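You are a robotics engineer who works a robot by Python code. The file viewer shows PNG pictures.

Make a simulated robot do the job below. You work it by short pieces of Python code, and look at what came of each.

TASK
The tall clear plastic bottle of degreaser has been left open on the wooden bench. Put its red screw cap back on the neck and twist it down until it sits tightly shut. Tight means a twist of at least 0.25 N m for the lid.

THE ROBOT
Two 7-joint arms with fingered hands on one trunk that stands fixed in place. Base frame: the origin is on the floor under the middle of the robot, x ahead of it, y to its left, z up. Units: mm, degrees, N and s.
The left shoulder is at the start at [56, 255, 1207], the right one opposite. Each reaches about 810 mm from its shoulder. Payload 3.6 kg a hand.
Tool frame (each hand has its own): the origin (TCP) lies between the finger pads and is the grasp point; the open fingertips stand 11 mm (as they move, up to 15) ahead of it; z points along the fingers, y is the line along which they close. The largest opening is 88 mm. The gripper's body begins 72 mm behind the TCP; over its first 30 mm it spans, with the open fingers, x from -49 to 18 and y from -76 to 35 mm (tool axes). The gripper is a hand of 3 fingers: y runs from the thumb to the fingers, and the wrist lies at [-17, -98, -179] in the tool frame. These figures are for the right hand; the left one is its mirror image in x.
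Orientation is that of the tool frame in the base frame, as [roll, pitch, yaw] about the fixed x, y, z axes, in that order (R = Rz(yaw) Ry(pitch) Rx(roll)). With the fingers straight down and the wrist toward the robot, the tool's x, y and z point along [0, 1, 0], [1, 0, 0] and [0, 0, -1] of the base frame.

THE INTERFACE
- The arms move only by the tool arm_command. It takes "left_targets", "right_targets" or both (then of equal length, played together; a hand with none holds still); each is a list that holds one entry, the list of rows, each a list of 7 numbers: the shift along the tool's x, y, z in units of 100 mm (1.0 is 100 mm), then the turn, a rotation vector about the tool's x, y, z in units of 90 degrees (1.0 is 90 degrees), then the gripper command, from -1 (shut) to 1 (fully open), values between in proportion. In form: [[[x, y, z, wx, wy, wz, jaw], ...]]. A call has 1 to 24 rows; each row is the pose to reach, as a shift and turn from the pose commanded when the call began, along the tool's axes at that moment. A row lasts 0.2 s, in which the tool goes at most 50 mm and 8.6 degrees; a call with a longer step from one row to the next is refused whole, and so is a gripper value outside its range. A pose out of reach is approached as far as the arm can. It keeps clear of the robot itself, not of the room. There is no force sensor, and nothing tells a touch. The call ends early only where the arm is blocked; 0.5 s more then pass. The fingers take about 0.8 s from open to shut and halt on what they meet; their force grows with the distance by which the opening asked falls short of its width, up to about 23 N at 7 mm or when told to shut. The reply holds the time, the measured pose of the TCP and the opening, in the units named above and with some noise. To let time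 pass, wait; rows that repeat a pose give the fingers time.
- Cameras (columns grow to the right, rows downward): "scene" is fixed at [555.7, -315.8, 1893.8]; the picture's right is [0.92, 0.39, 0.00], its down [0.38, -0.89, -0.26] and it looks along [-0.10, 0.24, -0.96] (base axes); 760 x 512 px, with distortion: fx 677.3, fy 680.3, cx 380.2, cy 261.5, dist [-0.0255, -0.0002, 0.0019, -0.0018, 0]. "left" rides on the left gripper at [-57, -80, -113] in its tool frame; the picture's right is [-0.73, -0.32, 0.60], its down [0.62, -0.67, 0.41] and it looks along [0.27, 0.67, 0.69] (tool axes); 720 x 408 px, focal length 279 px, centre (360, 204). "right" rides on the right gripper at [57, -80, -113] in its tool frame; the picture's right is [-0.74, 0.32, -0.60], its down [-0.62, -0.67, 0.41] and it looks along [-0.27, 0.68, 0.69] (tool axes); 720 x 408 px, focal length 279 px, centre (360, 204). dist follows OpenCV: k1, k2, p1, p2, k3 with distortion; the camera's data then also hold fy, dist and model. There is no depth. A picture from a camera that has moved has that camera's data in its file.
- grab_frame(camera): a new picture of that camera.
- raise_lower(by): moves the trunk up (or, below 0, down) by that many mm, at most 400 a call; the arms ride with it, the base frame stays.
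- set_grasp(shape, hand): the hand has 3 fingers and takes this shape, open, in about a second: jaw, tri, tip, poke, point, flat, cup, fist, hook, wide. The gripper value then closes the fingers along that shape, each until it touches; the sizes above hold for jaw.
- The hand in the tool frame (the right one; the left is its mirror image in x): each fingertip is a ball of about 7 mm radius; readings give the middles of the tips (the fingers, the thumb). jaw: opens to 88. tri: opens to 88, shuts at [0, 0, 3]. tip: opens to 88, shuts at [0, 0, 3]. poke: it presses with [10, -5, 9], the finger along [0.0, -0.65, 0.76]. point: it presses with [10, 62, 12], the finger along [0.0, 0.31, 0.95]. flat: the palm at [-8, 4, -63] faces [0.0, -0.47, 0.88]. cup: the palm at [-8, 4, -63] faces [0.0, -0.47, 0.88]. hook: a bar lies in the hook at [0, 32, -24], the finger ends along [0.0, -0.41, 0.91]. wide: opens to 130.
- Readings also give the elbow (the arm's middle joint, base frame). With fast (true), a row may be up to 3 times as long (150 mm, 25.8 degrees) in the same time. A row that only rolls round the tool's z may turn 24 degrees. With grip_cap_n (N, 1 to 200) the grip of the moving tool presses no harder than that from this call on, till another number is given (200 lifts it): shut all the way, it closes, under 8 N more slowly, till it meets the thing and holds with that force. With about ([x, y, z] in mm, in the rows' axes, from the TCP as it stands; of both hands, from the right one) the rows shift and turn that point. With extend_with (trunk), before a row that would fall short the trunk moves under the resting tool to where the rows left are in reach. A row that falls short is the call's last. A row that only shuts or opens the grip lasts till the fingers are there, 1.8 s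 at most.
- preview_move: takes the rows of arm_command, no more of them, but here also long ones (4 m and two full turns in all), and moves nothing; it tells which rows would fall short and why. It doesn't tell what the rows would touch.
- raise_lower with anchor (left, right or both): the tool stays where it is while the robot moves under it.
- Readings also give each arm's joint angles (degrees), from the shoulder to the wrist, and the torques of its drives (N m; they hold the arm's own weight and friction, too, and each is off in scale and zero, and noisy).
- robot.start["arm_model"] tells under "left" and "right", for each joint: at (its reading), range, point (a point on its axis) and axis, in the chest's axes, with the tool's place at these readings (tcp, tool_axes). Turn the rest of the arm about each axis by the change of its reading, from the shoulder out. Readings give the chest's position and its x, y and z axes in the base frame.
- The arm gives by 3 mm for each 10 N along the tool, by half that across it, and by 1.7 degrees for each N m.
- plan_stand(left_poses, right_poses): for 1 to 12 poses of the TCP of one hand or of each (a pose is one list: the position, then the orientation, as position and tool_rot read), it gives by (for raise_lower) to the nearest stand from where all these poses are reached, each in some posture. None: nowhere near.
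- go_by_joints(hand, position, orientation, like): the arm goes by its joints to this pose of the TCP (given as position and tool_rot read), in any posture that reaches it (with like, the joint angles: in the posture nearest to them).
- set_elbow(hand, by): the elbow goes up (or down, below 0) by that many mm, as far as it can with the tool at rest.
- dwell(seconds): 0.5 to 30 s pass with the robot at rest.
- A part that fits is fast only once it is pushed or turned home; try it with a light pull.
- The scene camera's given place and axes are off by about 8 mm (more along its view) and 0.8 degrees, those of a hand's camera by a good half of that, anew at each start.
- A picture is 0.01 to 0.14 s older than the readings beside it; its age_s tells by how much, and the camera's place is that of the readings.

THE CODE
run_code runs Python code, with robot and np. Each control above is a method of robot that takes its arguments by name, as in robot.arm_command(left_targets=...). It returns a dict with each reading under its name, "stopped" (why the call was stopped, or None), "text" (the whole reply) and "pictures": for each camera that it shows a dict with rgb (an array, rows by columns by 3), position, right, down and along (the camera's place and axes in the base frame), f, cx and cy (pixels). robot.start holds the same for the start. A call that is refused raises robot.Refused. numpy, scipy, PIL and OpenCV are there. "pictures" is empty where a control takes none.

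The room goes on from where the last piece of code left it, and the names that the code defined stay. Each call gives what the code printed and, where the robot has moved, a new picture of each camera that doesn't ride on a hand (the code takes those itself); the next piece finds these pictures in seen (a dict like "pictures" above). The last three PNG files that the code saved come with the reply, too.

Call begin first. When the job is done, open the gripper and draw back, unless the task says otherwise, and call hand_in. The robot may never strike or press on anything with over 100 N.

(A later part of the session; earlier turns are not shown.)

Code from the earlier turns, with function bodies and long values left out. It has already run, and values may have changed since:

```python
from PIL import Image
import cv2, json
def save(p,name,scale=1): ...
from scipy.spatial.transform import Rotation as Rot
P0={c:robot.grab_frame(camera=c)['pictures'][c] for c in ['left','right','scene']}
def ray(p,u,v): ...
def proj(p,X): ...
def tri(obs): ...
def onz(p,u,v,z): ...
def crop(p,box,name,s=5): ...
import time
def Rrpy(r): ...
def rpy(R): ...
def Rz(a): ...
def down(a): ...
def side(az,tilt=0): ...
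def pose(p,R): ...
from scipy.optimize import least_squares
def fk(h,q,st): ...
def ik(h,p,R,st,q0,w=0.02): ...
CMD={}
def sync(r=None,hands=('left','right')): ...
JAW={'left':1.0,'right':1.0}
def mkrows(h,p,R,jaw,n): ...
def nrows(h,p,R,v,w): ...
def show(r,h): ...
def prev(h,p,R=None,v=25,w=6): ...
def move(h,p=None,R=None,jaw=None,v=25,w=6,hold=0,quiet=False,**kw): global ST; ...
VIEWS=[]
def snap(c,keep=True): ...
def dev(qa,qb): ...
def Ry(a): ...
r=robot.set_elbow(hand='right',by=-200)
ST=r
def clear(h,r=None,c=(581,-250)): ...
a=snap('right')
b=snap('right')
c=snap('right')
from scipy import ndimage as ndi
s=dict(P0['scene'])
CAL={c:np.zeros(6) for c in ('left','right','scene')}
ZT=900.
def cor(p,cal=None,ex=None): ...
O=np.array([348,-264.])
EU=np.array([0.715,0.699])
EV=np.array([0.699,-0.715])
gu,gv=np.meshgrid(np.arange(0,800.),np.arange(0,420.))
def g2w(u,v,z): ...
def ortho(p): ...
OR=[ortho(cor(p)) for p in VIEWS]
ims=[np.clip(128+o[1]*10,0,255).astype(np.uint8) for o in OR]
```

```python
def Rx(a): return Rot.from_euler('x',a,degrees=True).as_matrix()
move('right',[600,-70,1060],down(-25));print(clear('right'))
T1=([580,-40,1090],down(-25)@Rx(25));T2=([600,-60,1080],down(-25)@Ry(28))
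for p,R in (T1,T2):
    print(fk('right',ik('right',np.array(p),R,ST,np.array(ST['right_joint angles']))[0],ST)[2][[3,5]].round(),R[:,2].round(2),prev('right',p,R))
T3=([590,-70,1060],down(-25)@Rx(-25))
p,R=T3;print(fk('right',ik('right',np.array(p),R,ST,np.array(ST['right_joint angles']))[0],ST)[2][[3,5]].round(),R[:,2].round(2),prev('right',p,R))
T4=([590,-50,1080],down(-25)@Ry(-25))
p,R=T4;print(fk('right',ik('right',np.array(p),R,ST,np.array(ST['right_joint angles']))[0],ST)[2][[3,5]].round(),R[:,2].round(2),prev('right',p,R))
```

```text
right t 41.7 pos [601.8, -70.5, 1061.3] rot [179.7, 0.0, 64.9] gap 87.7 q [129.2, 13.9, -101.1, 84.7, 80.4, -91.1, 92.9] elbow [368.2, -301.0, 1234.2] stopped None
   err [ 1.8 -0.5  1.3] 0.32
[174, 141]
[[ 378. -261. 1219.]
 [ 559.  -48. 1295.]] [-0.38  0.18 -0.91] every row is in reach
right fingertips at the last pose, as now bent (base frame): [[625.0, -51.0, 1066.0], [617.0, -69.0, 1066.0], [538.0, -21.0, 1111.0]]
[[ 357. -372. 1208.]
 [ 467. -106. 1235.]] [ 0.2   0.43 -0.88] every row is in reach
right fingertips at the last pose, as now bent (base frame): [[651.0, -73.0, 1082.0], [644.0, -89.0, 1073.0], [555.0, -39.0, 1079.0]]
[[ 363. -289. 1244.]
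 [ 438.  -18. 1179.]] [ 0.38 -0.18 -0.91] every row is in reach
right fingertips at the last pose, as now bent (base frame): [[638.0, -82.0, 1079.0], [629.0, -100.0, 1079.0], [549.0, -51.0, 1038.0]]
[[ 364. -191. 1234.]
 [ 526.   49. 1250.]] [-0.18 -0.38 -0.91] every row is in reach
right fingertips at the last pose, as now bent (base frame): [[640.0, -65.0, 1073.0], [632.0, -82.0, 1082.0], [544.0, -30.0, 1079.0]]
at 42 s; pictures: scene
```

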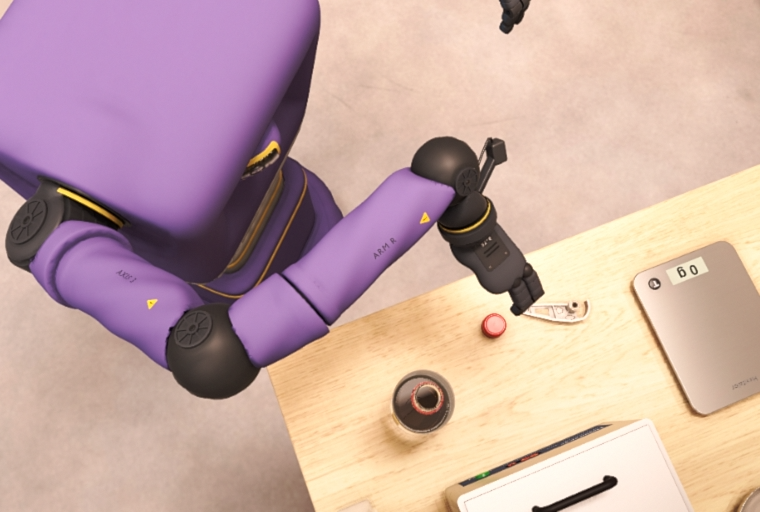

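```python
for p,R in (T1,T2,T3,T4):
    move('right',p,R,hold=1);snap('right');print(clear('right'))
move('right',[600,-70,1060],down(-30),hold=1);snap('right')
def matches(V,OR,sr=14,hs=22,step=30,thr=0.72):
    out=[]
    for v0 in range(hs+sr,420-hs-sr,step):
        for u0 in range(hs+sr,800-hs-sr,step):
            if 505<u0<775 and 60<v0<345: continue
            if 130<u0<470 and v0>240: continue
            ok=[i for i,o in enumerate(OR) if o[2][v0-hs:v0+hs+1,u0-hs:u0+hs+1].mean()>0.97]
            if len(ok)<3: continue
            ok2=sorted(ok,key=lambda i:-OR[i][3][v0,u0]);best=None
            for ref in ok2[:3]:
                T=OR[ref][1][v0-hs:v0+hs+1,u0-hs:u0+hs+1];obs=[(ref,u0,v0)]
                for i in ok:
                    if i==ref: continue
                    W=OR[i][1][v0-hs-sr:v0+hs+sr+1,u0-hs-sr:u0+hs+sr+1]
                    C=cv2.matchTemplate(W,T,cv2.TM_CCOEFF_NORMED);y,x=np.unravel_index(C.argmax(),C.shape)
                    if C[y,x]<thr or min(x,y)==0 or max(x,y)==2*sr: continue
                    g=np.array([C[y,x+1]-C[y,x-1],C[y+1,x]-C[y-1,x]])/2
                    hxy=(C[y+1,x+1]+C[y-1,x-1]-C[y+1,x-1]-C[y-1,x+1])/4
                    Hs=np.array([[C[y,x+1]+C[y,x-1]-2*C[y,x],hxy],[hxy,C[y+1,x]+C[y-1,x]-2*C[y,x]]])
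                    d=-np.linalg.solve(Hs,g)
                    if np.abs(d).max()>1.5: continue
                    obs.append((i,u0+x-sr+d[0],v0+y-sr+d[1]))
                if best is None or len(obs)>len(best): best=obs
            if len(best)>=3: out.append([(i,)+tuple(proj(V[i],g2w(u,v,ZT))[0]) for i,u,v in best])
    return out
EX={}
def cv(i): return cor(VIEWS[i],ex=EX.get(i))
def adjust(sr=14):
    global ZT
    V=[cv(i) for i in range(len(VIEWS))];OR=[ortho(p) for p in V]
    M=matches(V,OR,sr=sr)
    pid=np.array([k for k,m in enumerate(M) for o in m]);vid=np.array([o[0] for m in M for o in m])
    xy=np.zeros((len(pid),2));uv=np.array([o[1:] for m in M for o in m])
    for j in range(len(pid)):
        p=VIEWS[vid[j]];d=ray(p,*uv[j])[1];Mx=np.stack([p['right'],p['down'],p['along']],1);d=np.linalg.solve(Mx,d);xy[j]=d[:2]/d[2]
    n=len(VIEWS);cams=['left','right','scene'];cnt=np.bincount(pid)
    def pts(x):
        X=np.zeros((len(pid),2))
        for i in range(n):
            k=cams.index(VIEWS[i]['cam']);q=cor(VIEWS[i],x[6*k:6*k+6],x[19+6*i:25+6*i]);m=vid==i
            d=q['along']+xy[m,:1]*q['right']+xy[m,1:]*q['down']
            X[m]=(q['position']+d*((x[18]-q['position'][2])/d[:,2])[:,None])[:,:2]
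        mean=np.stack([np.bincount(pid,X[:,0]),np.bincount(pid,X[:,1])],1)/cnt[:,None]
        return X-mean[pid]
    def f(x):
        e=pts(x);e=np.stack([e@EU/0.8,e@EV/0.4],1).ravel();e=e/np.sqrt(np.sqrt(1+e*e))
        return np.r_[e,x[:18]/np.r_[[3,3,3,.4,.4,.4]*2,6,6,8,.6,.6,.6],x[19:]/np.tile([.3,.3,.3,.06,.06,.06],n)]
    x0=np.r_[CAL['left'],CAL['right'],CAL['scene'],ZT,np.concatenate([EX.get(i,np.zeros(6)) for i in range(n)])]
    s=least_squares(f,x0,max_nfev=15);x=s.x
    sd=np.sqrt(np.diag(np.linalg.inv(s.jac.T@s.jac)))
    for k,c in enumerate(cams): CAL[c]=x[6*k:6*k+6];print(c,CAL[c].round(2),sd[6*k:6*k+6].round(2))
    ZT=x[18];print('ZT',ZT,sd[18],'pts',len(M),'obs',len(pid),'med',np.median(np.abs(pts(x)),0),'per view',np.bincount(vid))
    for i in range(n): EX[i]=x[19+6*i:25+6*i]
    print('ex rms',np.sqrt((x[19:].reshape(-1,6)**2).mean(0)).round(3))
t0=time.time();adjust();print(time.time()-t0)
```

```text
right t 43.1 pos [580.4, -40.0, 1091.3] rot [-155.0, -0.1, 65.2] gap 87.7 q [125.6, 7.1, -91.5, 60.4, 98.9, -100.8, 77.6] elbow [376.9, -263.1, 1220.9] stopped None
   err [0.4 0.  1.3] 0.22
[169, 170]
right t 44.9 pos [602.1, -62.0, 1080.8] rot [180.0, -27.9, 64.8] gap 87.7 q [127.6, 27.9, -96.6, 101.3, 71.7, -74.1, 112.6] elbow [355.2, -377.8, 1214.8] stopped None
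   err [ 2.1 -2.   0.8] 0.22
[163, 141]
right t 46.6 pos [591.3, -69.9, 1061.2] rot [154.8, 0.0, 64.8] gap 87.7 q [133.7, 11.3, -109.2, 101.9, 61.4, -95.7, 111.9] elbow [357.7, -286.5, 1252.5] stopped None
   err [1.3 0.1 1.2] 0.28
[204, 140]
right t 49.1 pos [590.0, -51.4, 1080.4] rot [-179.9, 24.8, 65.2] gap 87.7 q [130.7, -4.8, -104.3, 60.8, 82.9, -108.3, 71.5] elbow [369.6, -201.7, 1229.1] stopped None
   err [ 0.  -1.4  0.4] 0.27
[210, 159]
right t 50.7 pos [599.7, -71.2, 1059.1] rot [179.8, -0.1, 60.2] gap 87.7 q [127.0, 13.1, -96.6, 83.5, 77.7, -97.5, 96.1] elbow [375.5, -293.9, 1216.5] stopped None
   err [-0.3 -1.2 -0.9] 0.3
left [ 2.75 -0.26  0.78 -0.28 -0.46  0.14] [0.64 0.5  0.57 0.05 0.06 0.06]
right [-5.33 -3.29  3.56 -0.45  0.16 -0.15] [0.38 0.38 0.42 0.04 0.03 0.04]
scene [-0.01 -0.2   8.19 -0.37 -0.36 -0.76] [2.14 2.43 1.06 0.15 0.13 0.08]
ZT 898.8049786678143 0.4842214825499706 pts 107 obs 1135 med [0.09365008 0.08958948] per view [75 65 71 61 54 53 66 47 42 82 76 59 19 37 31 87 38 31 37 58 46]
ex rms [0.156 0.27  0.267 0.048 0.043 0.038]
15.993698835372925
at 51 s; pictures: scene
```

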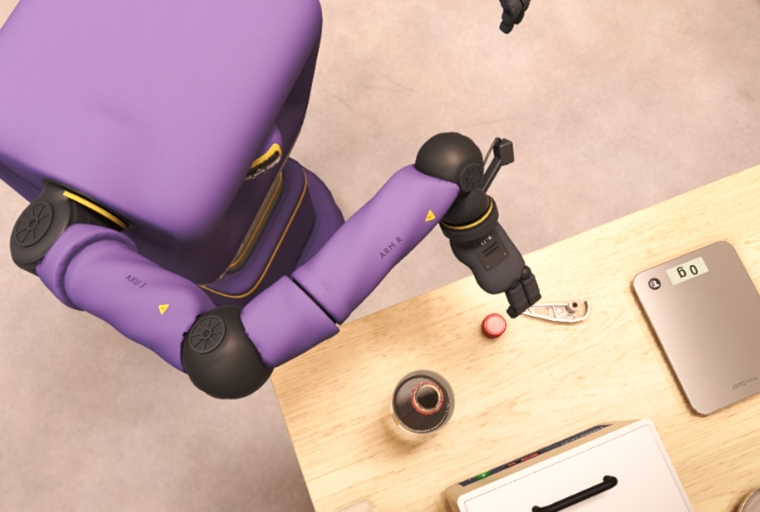

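```python
adjust(sr=5)
def redness(rgb):
    f=rgb.astype(float);return (f[...,0]-np.maximum(f[...,1],f[...,2]))/(f[...,0]+15)
def circ(c,r,n=72,R=np.eye(3)):
    t=np.linspace(0,2*np.pi,n,endpoint=False)
    return np.array(c,float)+(R@np.stack([r*np.cos(t),r*np.sin(t),0*t])).T
def contour(p,X,thr=0.5):
    u,v=proj(p,X)[0];rn=cv2.resize(redness(p['rgb']).astype(np.float32),None,fx=4,fy=4,interpolation=cv2.INTER_CUBIC)
    lab,n=ndi.label(ndi.binary_fill_holes(rn>thr));l=lab[int(v*4),int(u*4)]
    if l==0: return None
    cs,_=cv2.findContours((lab==l).astype(np.uint8),cv2.RETR_EXTERNAL,cv2.CHAIN_APPROX_NONE)
    return (max(cs,key=len)[:,0,:]+0.5)/4-0.5
dirs=np.stack([np.cos(np.linspace(0,2*np.pi,32,endpoint=False)),np.sin(np.linspace(0,2*np.pi,32,endpoint=False))],1)
obs=[]
for i in range(len(VIEWS)):
    if VIEWS[i]['cam']=='scene': continue
    p=cv(i);c=contour(p,[637,-99,912])
    if c is not None: obs.append((i,p,(c@dirs.T).max(0)))
def capm(x): return np.vstack([circ([x[0],x[1],x[2]],x[4]),circ([x[0],x[1],x[3]-1.5],x[4]),circ([x[0],x[1],x[3]],x[4]-1.5)])
def f(x): return np.concatenate([(proj(p,capm(x))@dirs.T).max(0)-s+x[5] for i,p,s in obs])
s=least_squares(f,[637,-99,899,918,17,0],loss='soft_l1',f_scale=0.3);print(s.x.round(2),[(o[0],round(float(e),2)) for o,e in zip(obs,np.sqrt((s.fun.reshape(-1,32)**2).mean(1)))])
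CAP=s.x
def overlay(p,curves,center,half=60,sc=5):
    u,v=proj(p,center)[0];x0,y0=int(u-half),int(v-half)
    im=np.array(Image.fromarray(p['rgb']).crop((x0,y0,x0+2*half,y0+2*half)).resize((2*half*sc,2*half*sc),Image.BICUBIC))
    for c in curves:
        q=(proj(p,c)-[x0,y0]+0.5)*sc-0.5
        for a in q: cv2.circle(im,(int(round(a[0])),int(round(a[1]))),1,(0,200,255),-1)
    return im
def grid(ims,name,n=3):
    ims=list(ims)
    while len(ims)%n: ims.append(ims[0]*0)
    Image.fromarray(np.vstack([np.hstack(ims[i:i+n]) for i in range(0,len(ims),n)])).save(name)
grid([overlay(cv(i),[capm(CAP)],[637,-99,910],40,6) for i in (4,7,12,13,14,15)],'a.png')
B=[581,-250]
grid([overlay(cv(i),[circ(B+[1143],15,36),circ(B+[1120],18,36)],B+[1130],40,6) for i in (0,2,3,5,6,7,8,9,15)],'b.png')
```

```text
left [ 2.91 -0.38  0.72 -0.29 -0.48  0.15] [0.56 0.45 0.54 0.05 0.05 0.05]
right [-5.35 -3.32  3.6  -0.46  0.16 -0.14] [0.36 0.36 0.41 0.04 0.03 0.04]
scene [ 0.32  0.44  8.34 -0.33 -0.37 -0.75] [1.86 2.07 0.98 0.13 0.12 0.08]
ZT 898.8171357881243 0.46653171269312704 pts 137 obs 1353 med [0.09300701 0.08489769] per view [ 95  76  80  63  70  59  85  52  49 100  97  73  22  36  33 106  44  46
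  49  65  53]
ex rms [0.171 0.295 0.292 0.047 0.042 0.037]
[636.95 -98.19 898.29 921.03  17.18  -1.45] [(0, 0.25), (1, 0.21), (2, 0.15), (3, 0.15), (4, 0.24), (5, 0.51), (6, 0.92), (8, 1.01), (9, 0.33), (10, 0.25), (11, 0.16), (12, 0.28), (13, 0.19), (14, 0.33), (16, 0.19), (17, 5.21), (18, 0.32), (19, 0.17), (20, 0.21)]
at 51 s; pictures: a.png, b.png
```

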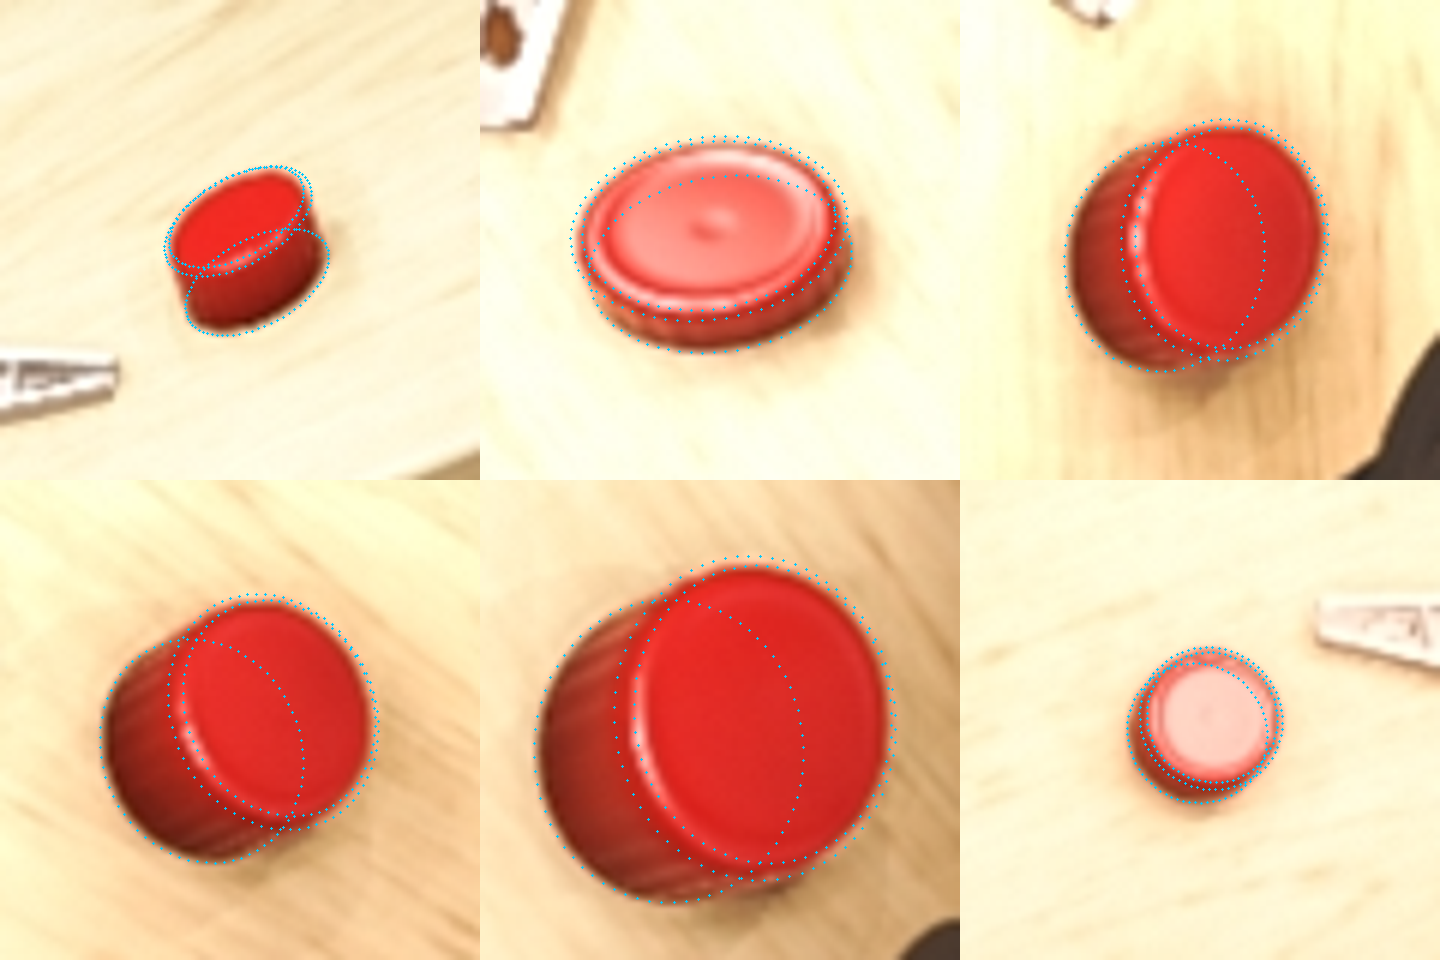

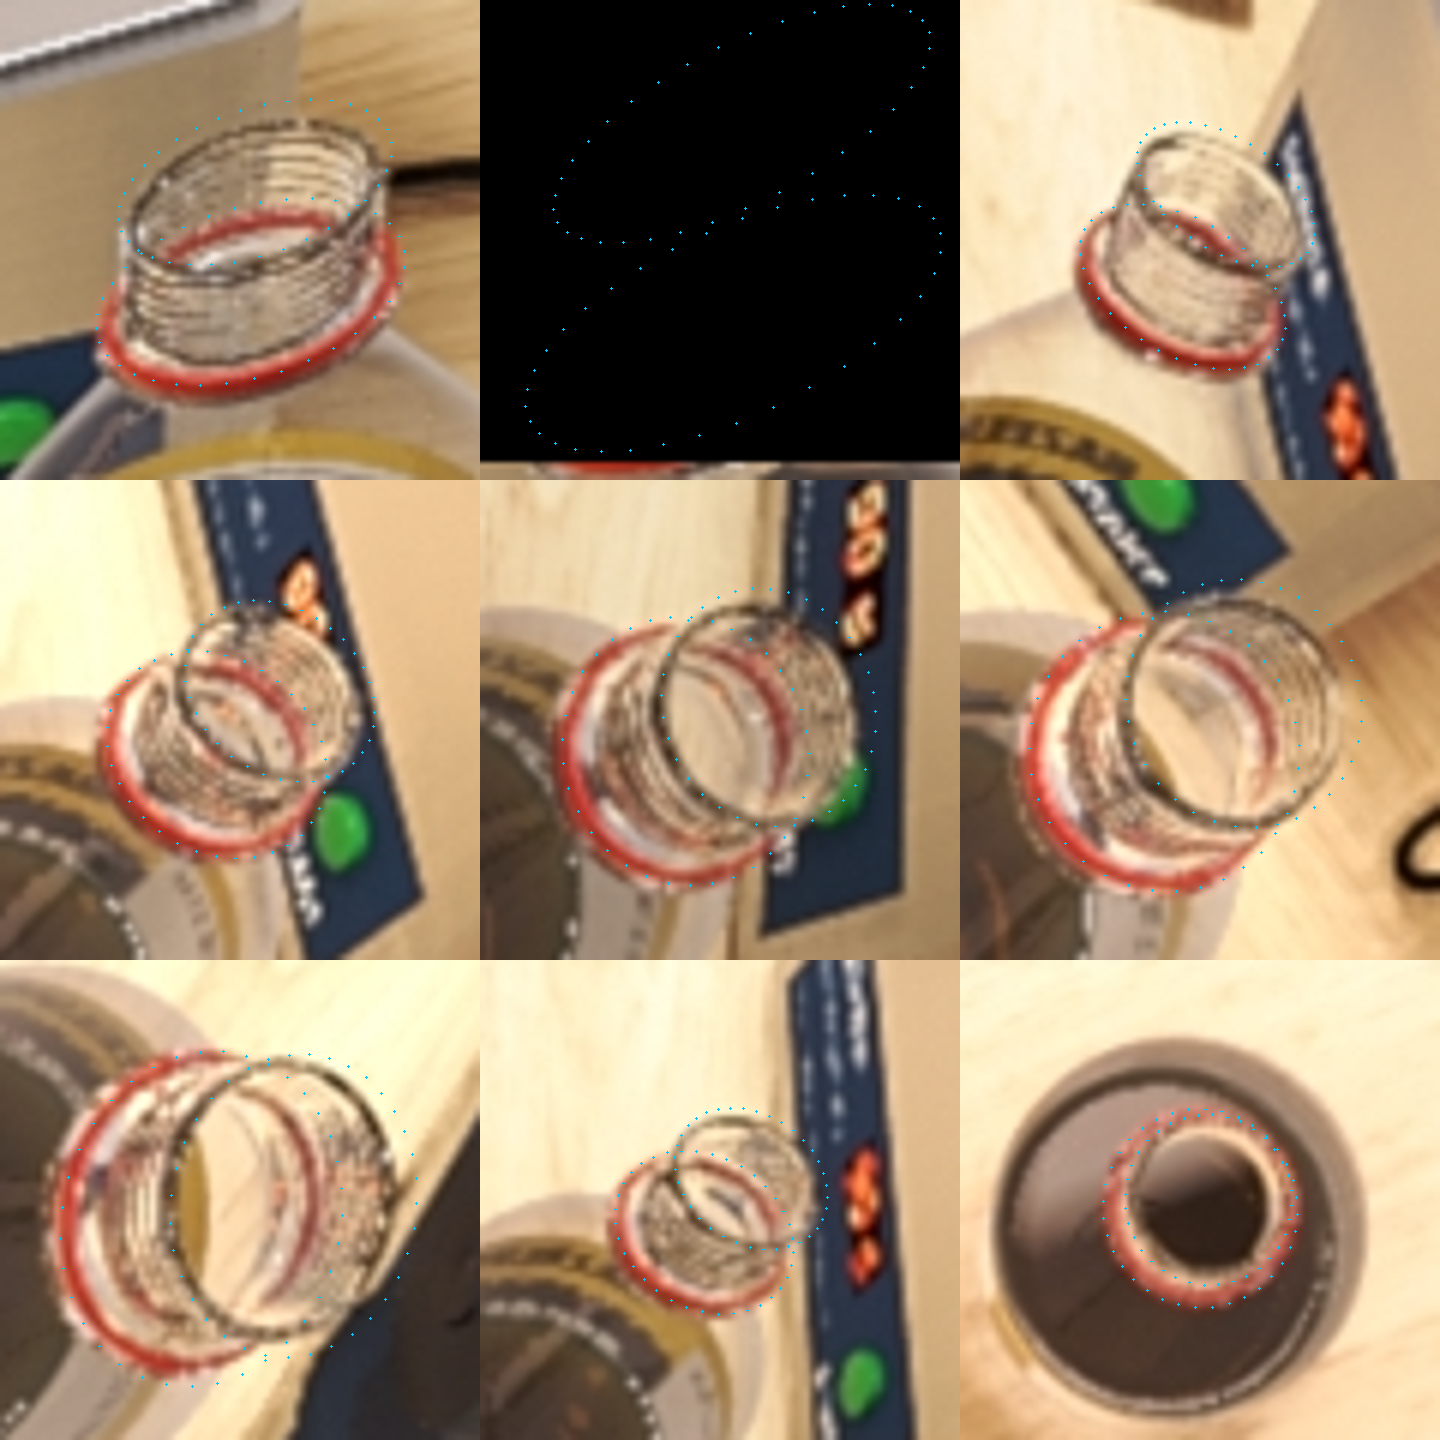

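```python
from scipy.optimize import minimize
ids=(0,1,3,5,6,7,8,9)
Vs=[cv(i) for i in ids]
G=[ndi.gaussian_filter(p['rgb'].astype(float).mean(2),0.5)-ndi.gaussian_filter(p['rgb'].astype(float).mean(2),2.5) for p in Vs]
RN=[ndi.gaussian_filter(redness(p['rgb']),0.6) for p in Vs]
def samp(I,p,X):
    uv=proj(p,X);return ndi.map_coordinates(I,[uv[:,1],uv[:,0]],order=1)
def cost(x,Is,sg): return sg*np.mean([samp(I,p,circ(x[:3],x[3],120)).mean() for I,p in zip(Is,Vs)])
best=min((minimize(cost,[581,-250,z,14],args=(G,1),method='Nelder-Mead',options=dict(initial_simplex=np.array([581,-250,z,14])+np.vstack([np.zeros(4),np.eye(4)*0.7]))) for z in (1139,1140,1141,1142)),key=lambda s:s.fun)
RIM=best.x;print('rim',RIM.round(2),best.fun)
s=minimize(cost,[581,-250,1119,16.5],args=(RN,-1),method='Nelder-Mead',options=dict(initial_simplex=np.array([581,-250,1119,16.5])+np.vstack([np.zeros(4),np.eye(4)*0.7])));RING=s.x;print('ring',RING.round(2))
grid([overlay(cv(i),[circ(RIM[:3],RIM[3],36),circ(RING[:3],RING[3],36)],B+[1130],40,6) for i in (0,3,6,7,8,15)],'b.png')
Bc=list(RING[:2])
grid([overlay(cv(i),[circ(Bc+[z],39,60) for z in (899,950,1000,1050)],Bc+[1020],100,3) for i in (0,2,3,10,5,15)],'a.png')
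```

```text
rim [ 580.28 -249.52 1140.6    13.55] -19.69245839885252
ring [ 580.22 -249.39 1118.4    16.12]
at 51 s; pictures: b.png, a.png
```

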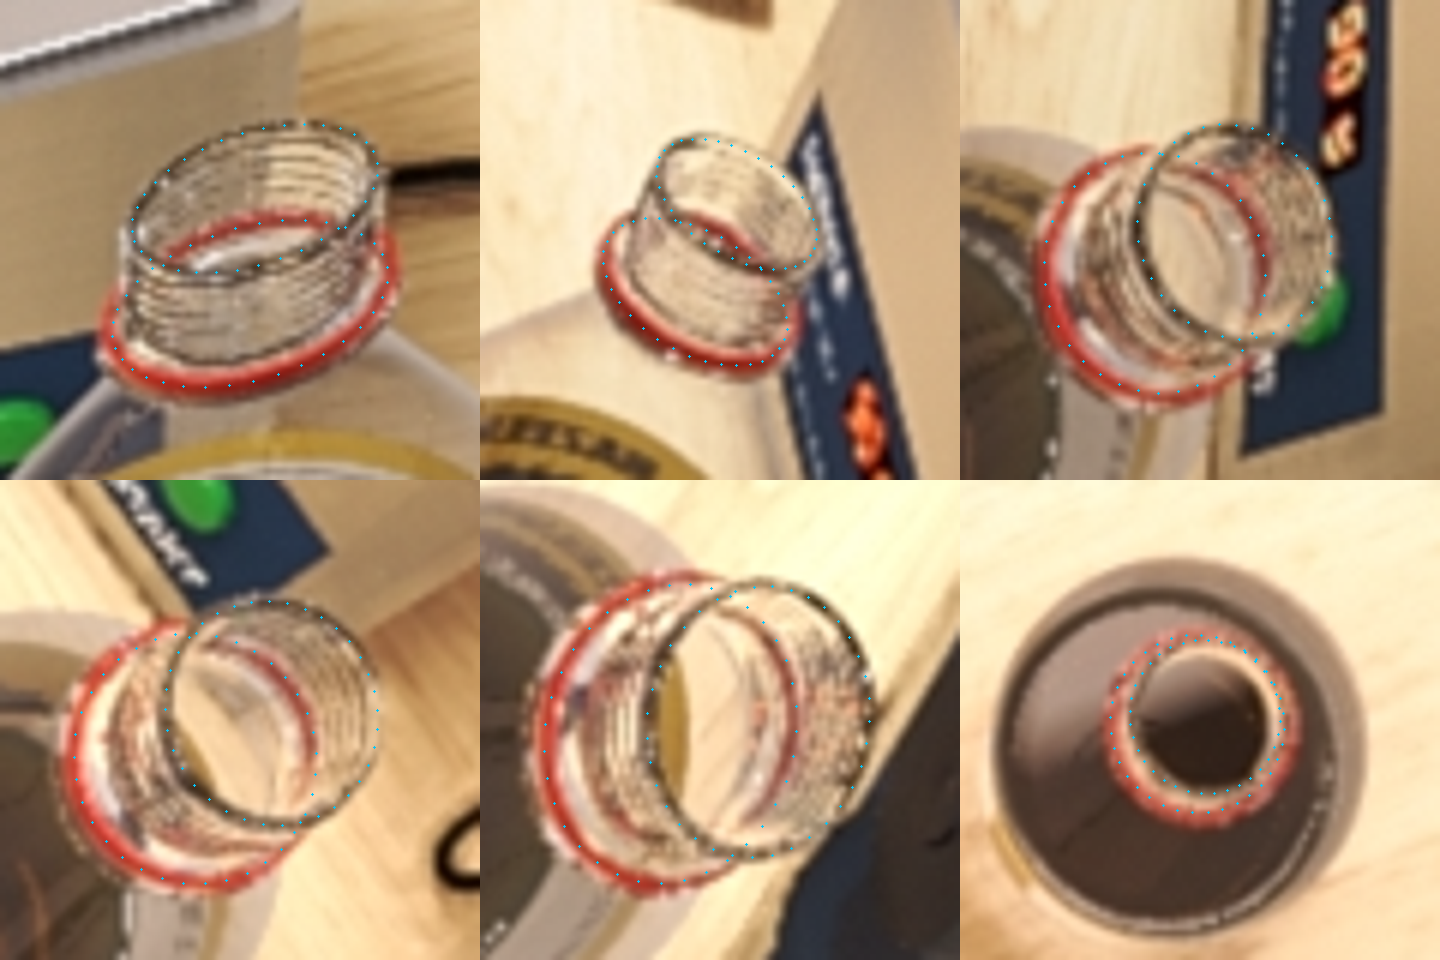

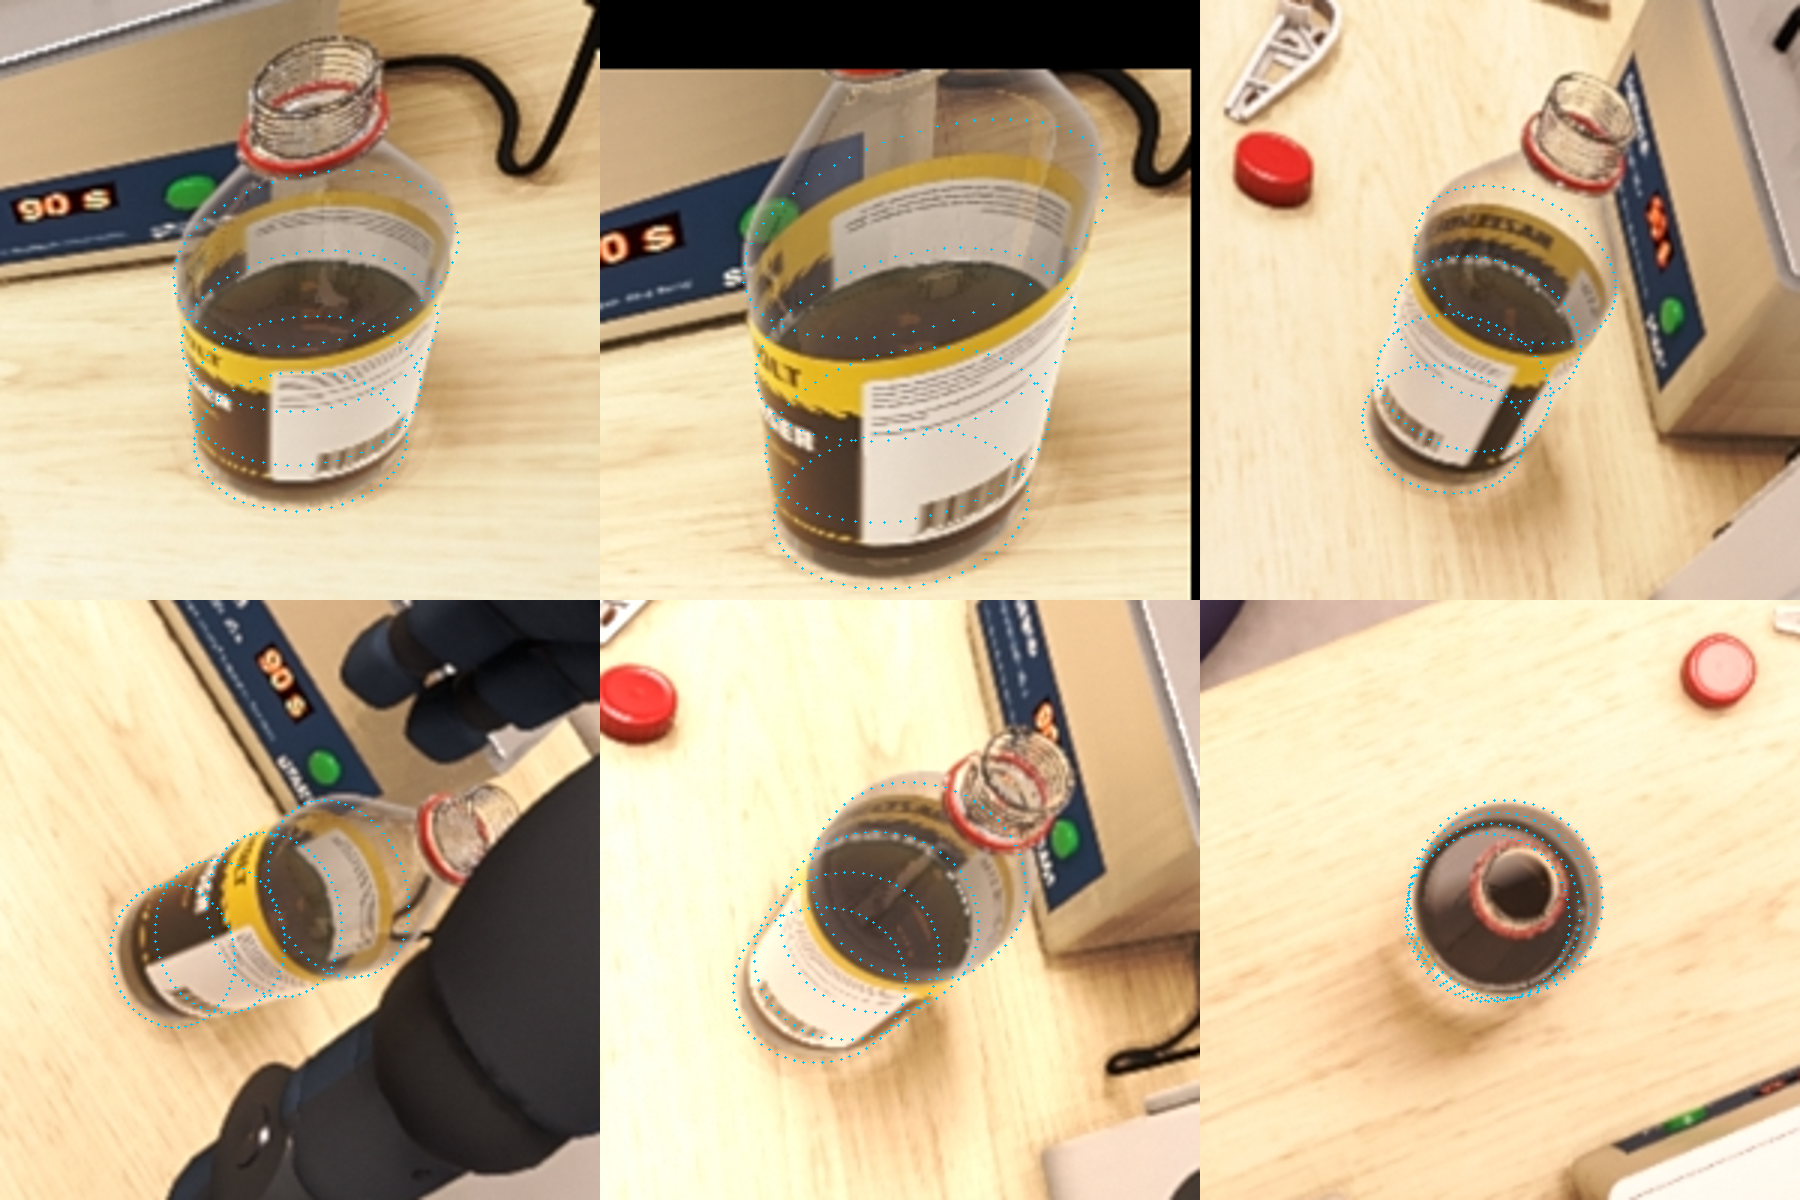

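```python
for j in (0.4,0.1,-0.1,-0.25,-0.4):
    r=move('right',jaw=j,quiet=True);print(j,r['right_finger_gap'],r['right_fingertips'])
a=snap('right',False);save(a,'a.png',1.5)
r=robot.set_grasp(shape='tri',hand='right');JAW['right']=1
for j in (0.4,0.1,-0.1,-0.25,-0.4):
    r=move('right',jaw=j,quiet=True);print('tri',j,r['right_finger_gap'],r['right_fingertips'])
a=snap('right',False);save(a,'b.png',1.5)
r=robot.set_grasp(shape='wide',hand='left');print(r['left_finger_gap'],r['left_fingertips'])
for j in (0.7,0.4,0.2,0.0):
    r=move('left',jaw=j,quiet=True);print('wide',j,r['left_finger_gap'],r['left_fingertips'])
r=move('left',jaw=1,quiet=True)
```

```text
0.4 62.4 [[10.7, 38.5, 4.1], [-9.8, 38.6, 4.5], [0.6, -39.5, 2.2]]
0.1 46.4 [[10.2, 30.9, 3.0], [-10.3, 30.6, 3.1], [0.0, -30.5, 3.0]]
-0.1 38.4 [[10.9, 27.9, 3.3], [-9.8, 27.1, 2.2], [0.2, -27.7, 1.9]]
-0.25 31.5 [[10.1, 22.7, 4.1], [-10.1, 22.6, 3.6], [-0.9, -24.4, 2.2]]
-0.4 25.6 [[9.1, 19.5, 2.7], [-10.2, 20.4, 3.3], [-0.5, -19.0, 2.1]]
tri 0.4 63.1 [[9.8, 39.4, 3.6], [-9.6, 39.2, 3.8], [0.2, -38.9, 3.3]]
tri 0.1 48.3 [[10.1, 30.9, 4.0], [-9.9, 30.8, 3.6], [0.0, -31.8, 3.6]]
tri -0.1 37.6 [[10.8, 26.6, 4.2], [-10.3, 26.8, 4.1], [0.0, -27.0, 2.7]]
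tri -0.25 29.7 [[10.1, 22.7, 3.5], [-9.9, 22.7, 3.9], [0.7, -23.9, 2.5]]
tri -0.4 23.9 [[9.8, 20.3, 4.2], [-9.4, 19.6, 4.8], [0.1, -19.8, 2.7]]
129.3 [[-10.0, 72.0, -10.6], [9.7, 72.2, -10.8], [0.9, -70.5, -13.0]]
wide 0.7 110.6 [[-9.5, 62.1, -2.8], [9.9, 61.9, -3.0], [0.5, -63.8, -4.4]]
wide 0.4 87.8 [[-10.6, 51.1, 2.8], [9.8, 51.2, 2.4], [0.0, -52.4, 0.2]]
wide 0.2 78.9 [[-10.3, 45.9, 4.5], [10.4, 45.4, 4.6], [-0.3, -45.2, 2.8]]
wide 0.0 64.3 [[-9.9, 38.5, 3.9], [10.5, 39.3, 4.3], [0.6, -39.1, 2.2]]
at 70 s; pictures: scene, a.png, b.png
```

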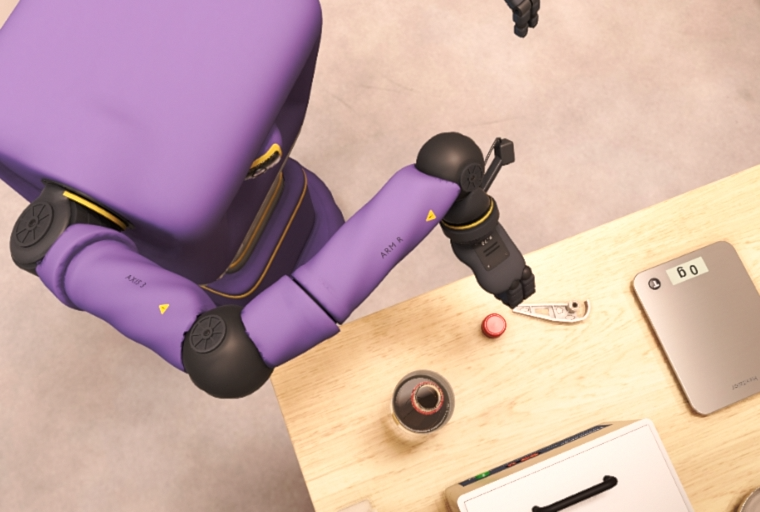

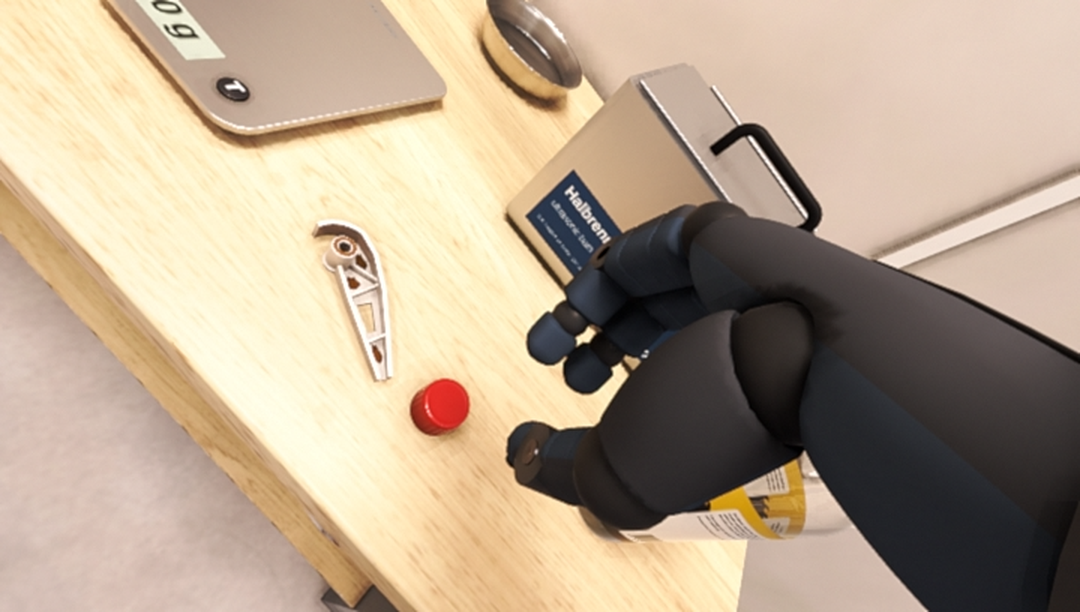

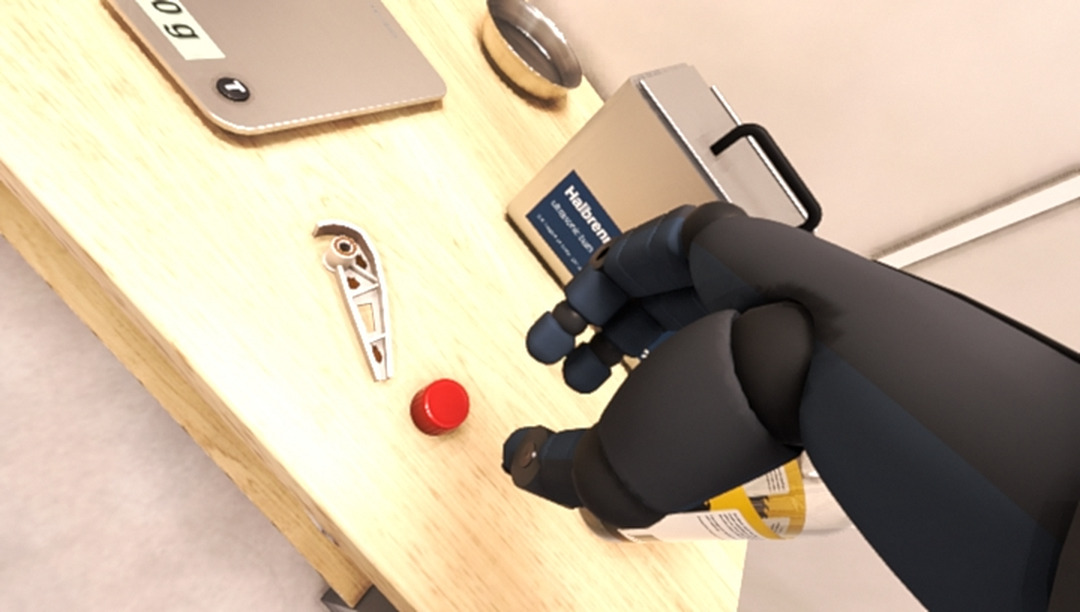

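```python
r=robot.set_grasp(shape='jaw',hand='right');JAW['right']=1
def fine(h,p,R,n=2,tol=0.4,**kw):
    # free-air correction of the measured pose
    p=np.array(p,float)
    r=move(h,p,R,quiet=True,hold=1,**kw)
    for k in range(n):
        pm=np.array(r[h+'_position']);Rm=Rrpy(r[h+'_tool_rot'])
        if np.linalg.norm(pm-p)<tol and np.degrees(Rot.from_matrix(Rm@R.T).magnitude())<0.25: break
        CMD[h]=[pm,Rm];r=move(h,p,R,quiet=True,hold=1)
    show(r,h);return r
C0=np.array([636.9,-98.2])
fine('right',list(C0)+[950],down(-30),jaw=0.3,v=20);print(clear('right'))
a=cor(snap('right',False))
grid([overlay(a,[capm(CAP)],[637,-98,930],100,4)],'a.png',1)
```

```text
right t 73.9 pos [635.2, -97.0, 950.6] rot [-179.7, 0.1, 60.1] gap 57.8 q [115.9, 15.9, -102.7, 83.6, 68.4, -87.7, 98.1] elbow [395.0, -313.3, 1157.8] stopped None
[109, 122]
at 74 s; pictures: scene, a.png
```

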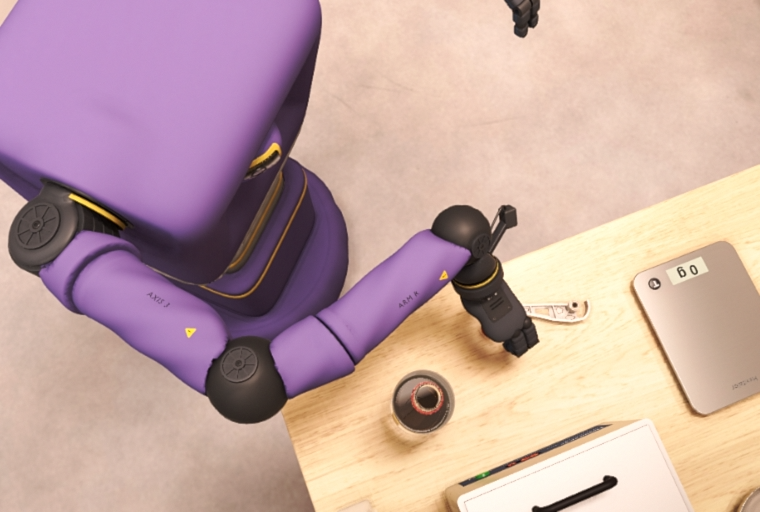

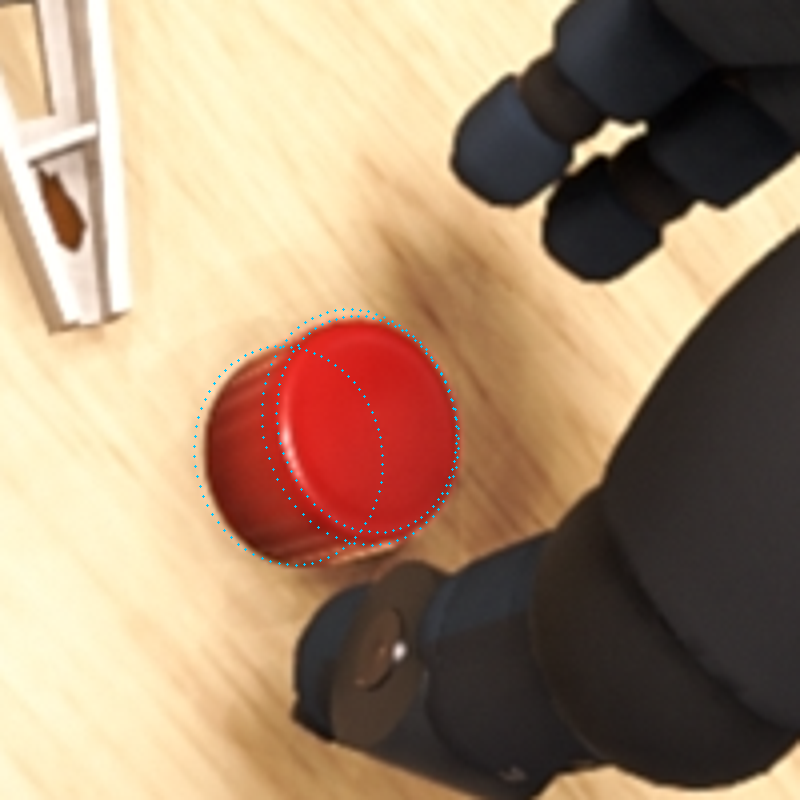

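```python
move('right',list(C0)+[916],down(-30),v=8,hold=1);print(clear('right'))
for k in range(2):
    r=robot.dwell(seconds=0.5);show(r,'right')
print(r['right_fingertips'],r['right_joint torques'])
a=cor(snap('right',False))
grid([overlay(a,[capm(CAP)],[637,-98,915],100,4)],'a.png',1)
```

```text
right t 75.4 pos [636.5, -98.6, 917.4] rot [-179.7, 0.1, 60.0] gap 57.8 q [112.5, 16.0, -103.9, 84.3, 65.4, -86.0, 100.4] elbow [397.8, -310.9, 1138.1] stopped None
   err [-0.4 -0.4  1.4] 0.32
[95, 121]
right t 75.9 pos [636.3, -98.4, 917.6] rot [-179.7, 0.1, 60.1] gap 57.8 q [112.5, 16.0, -103.9, 84.3, 65.4, -86.0, 100.4] elbow [397.8, -310.9, 1138.1] stopped None
right t 76.4 pos [635.0, -98.2, 917.2] rot [-179.7, 0.1, 59.9] gap 57.8 q [112.5, 16.1, -103.9, 84.5, 65.3, -86.1, 100.5] elbow [395.3, -312.7, 1140.1] stopped None
[[9.6, 35.8, 3.4], [-9.1, 35.8, 3.0], [-0.3, -37.5, 2.4]] [21.94, 0.41, 8.19, -0.92, -0.42, -0.05, 0.02]
at 76 s; pictures: scene, a.png
```

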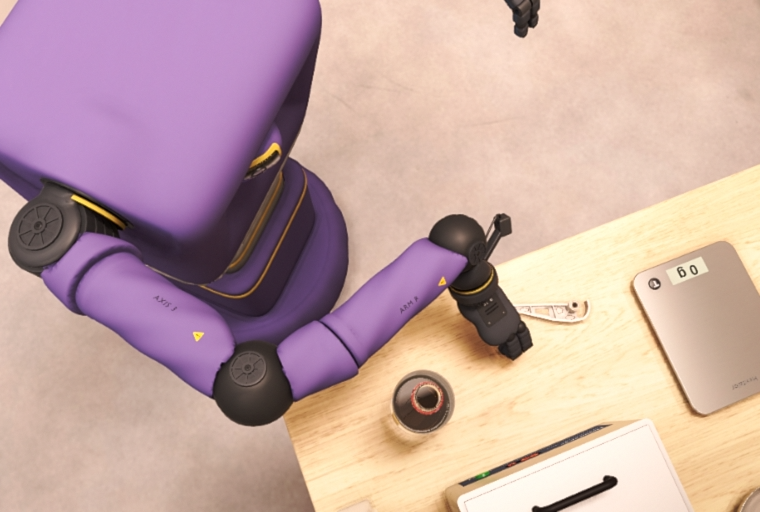

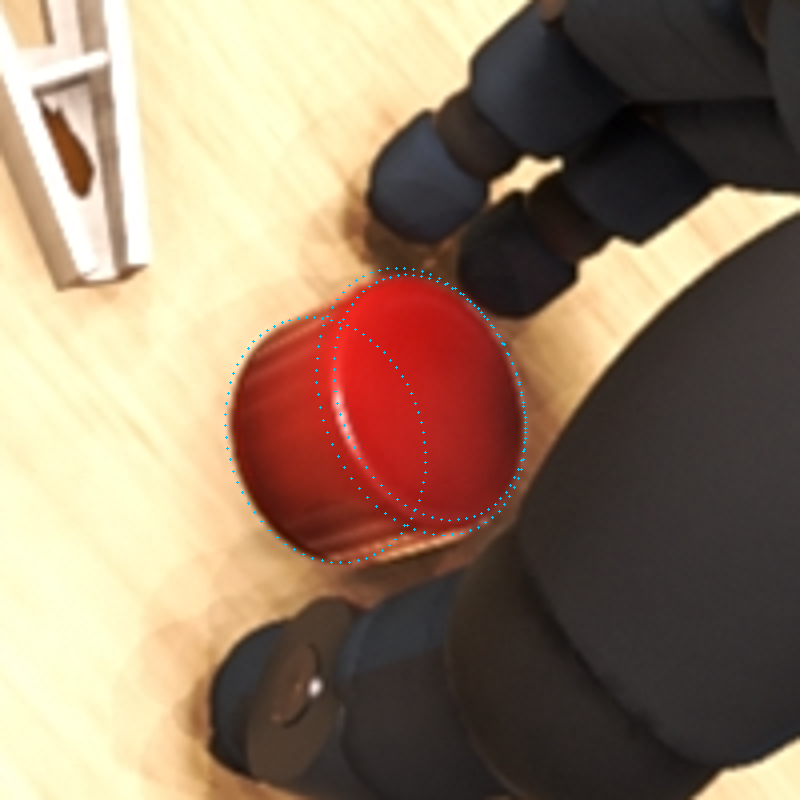

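```python
move('right',list(C0+[0.5,0])+[915],down(-30),quiet=True)
for j in (0.0,-0.15,-0.3,-0.45):
    r=move('right',jaw=j,quiet=True);print(j,r['right_finger_gap'],r['right_fingertips'],r['right_position'])
a=cor(snap('right',False));i1=overlay(a,[capm(CAP)],[637,-98,915],100,4)
move('right',list(C0+[0.5,0])+[960],v=10,hold=1);print(ST['right_fingertips'])
b=cor(snap('right',False));i2=overlay(b,[capm(CAP+[0,0,45,45,0,0])],[637,-98,960],100,4)
grid([i1,i2],'a.png',2)
```

```text
0.0 43.0 [[10.2, 28.7, 3.3], [-10.6, 28.4, 2.8], [-0.3, -28.9, 2.8]] [636.0, -98.6, 916.4]
-0.15 35.3 [[10.1, 25.3, 3.1], [-10.8, 25.0, 3.1], [-0.7, -22.5, 1.6]] [636.0, -98.6, 916.4]
-0.3 31.8 [[10.2, 23.0, 2.9], [-10.6, 23.2, 2.7], [0.1, -23.5, 1.7]] [636.0, -98.6, 916.4]
-0.45 26.7 [[9.7, 20.8, 4.3], [-10.1, 20.5, 3.3], [-0.3, -21.5, 1.6]] [636.0, -98.6, 916.4]
right t 82.1 pos [636.7, -99.9, 961.5] rot [-179.7, 0.1, 59.9] gap 26.6 q [117.8, 16.2, -102.4, 83.6, 69.9, -88.5, 97.3] elbow [393.3, -314.4, 1162.9] stopped None
   err [-0.7 -1.7  1.5] 0.33
[[9.7, 20.8, 4.3], [-10.1, 20.5, 3.3], [-0.1, -21.8, 1.7]]
at 82 s; pictures: scene, a.png
```

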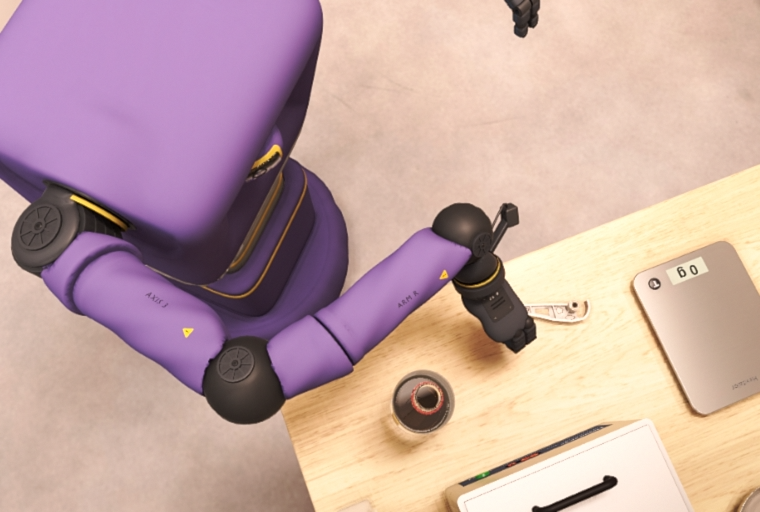

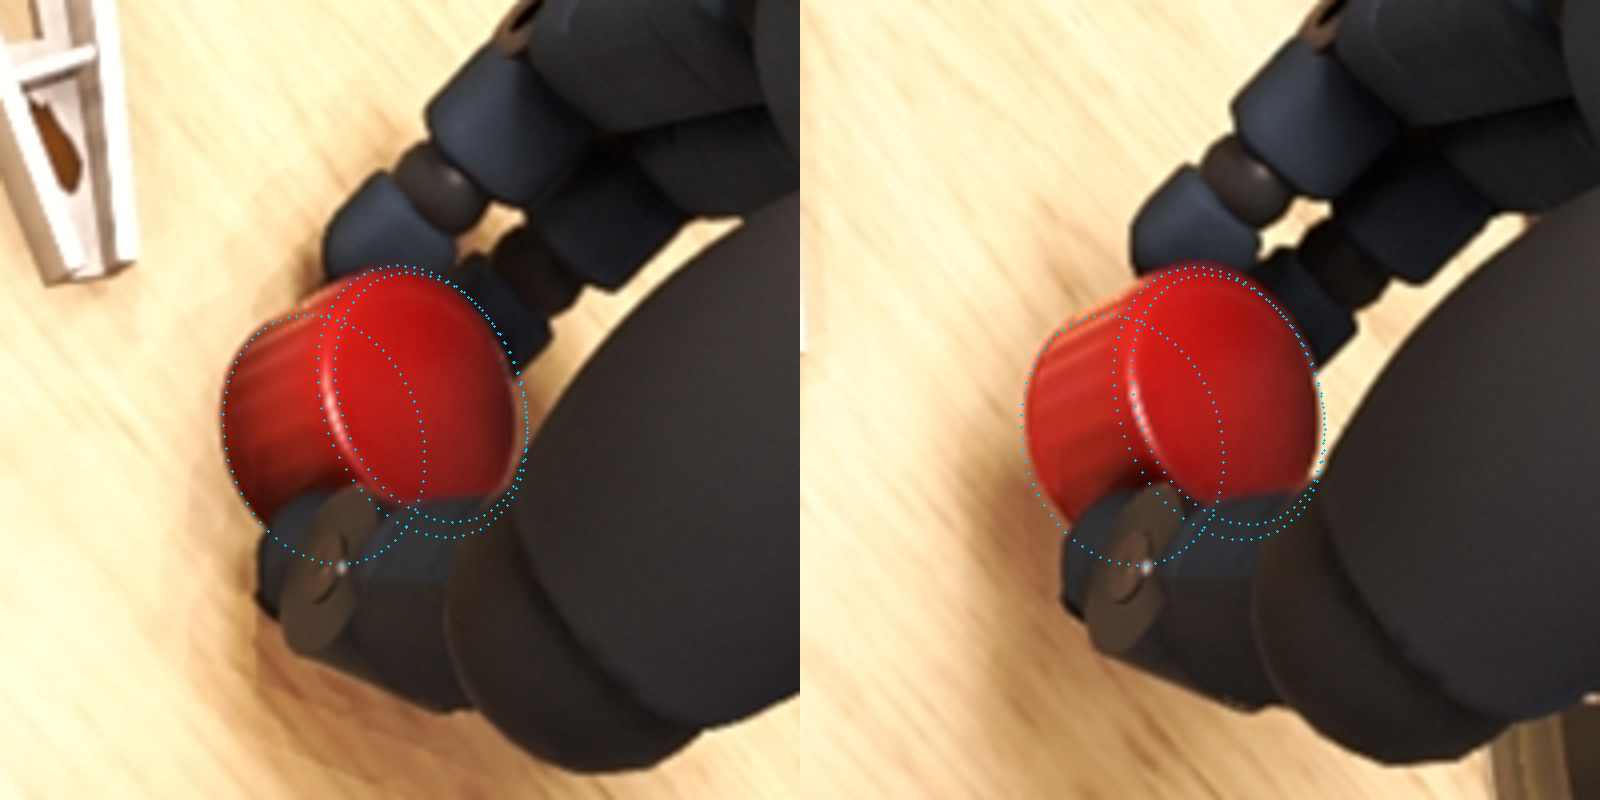

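```python
move('right',list(C0+[0.5,0])+[922],v=10,quiet=True)
ims=[]
for j in (-0.6,-1):
    r=move('right',jaw=j,quiet=True);print(j,r['right_finger_gap'],r['right_fingertips'],r['right_position'])
    a=cor(snap('right',False));ims.append(overlay(a,[capm(CAP+[0,0,7,7,0,0])],[637,-98,922],100,4))
grid(ims,'a.png',2)
```

```text
-0.6 24.7 [[9.7, 20.8, 4.3], [-10.1, 20.5, 3.3], [-1.4, -21.1, 1.5]] [636.2, -98.0, 921.6]
-1 23.4 [[9.7, 20.8, 4.3], [-10.1, 20.5, 3.3], [-1.4, -21.1, 1.5]] [636.2, -97.9, 921.5]
at 85 s; pictures: scene, a.png
```

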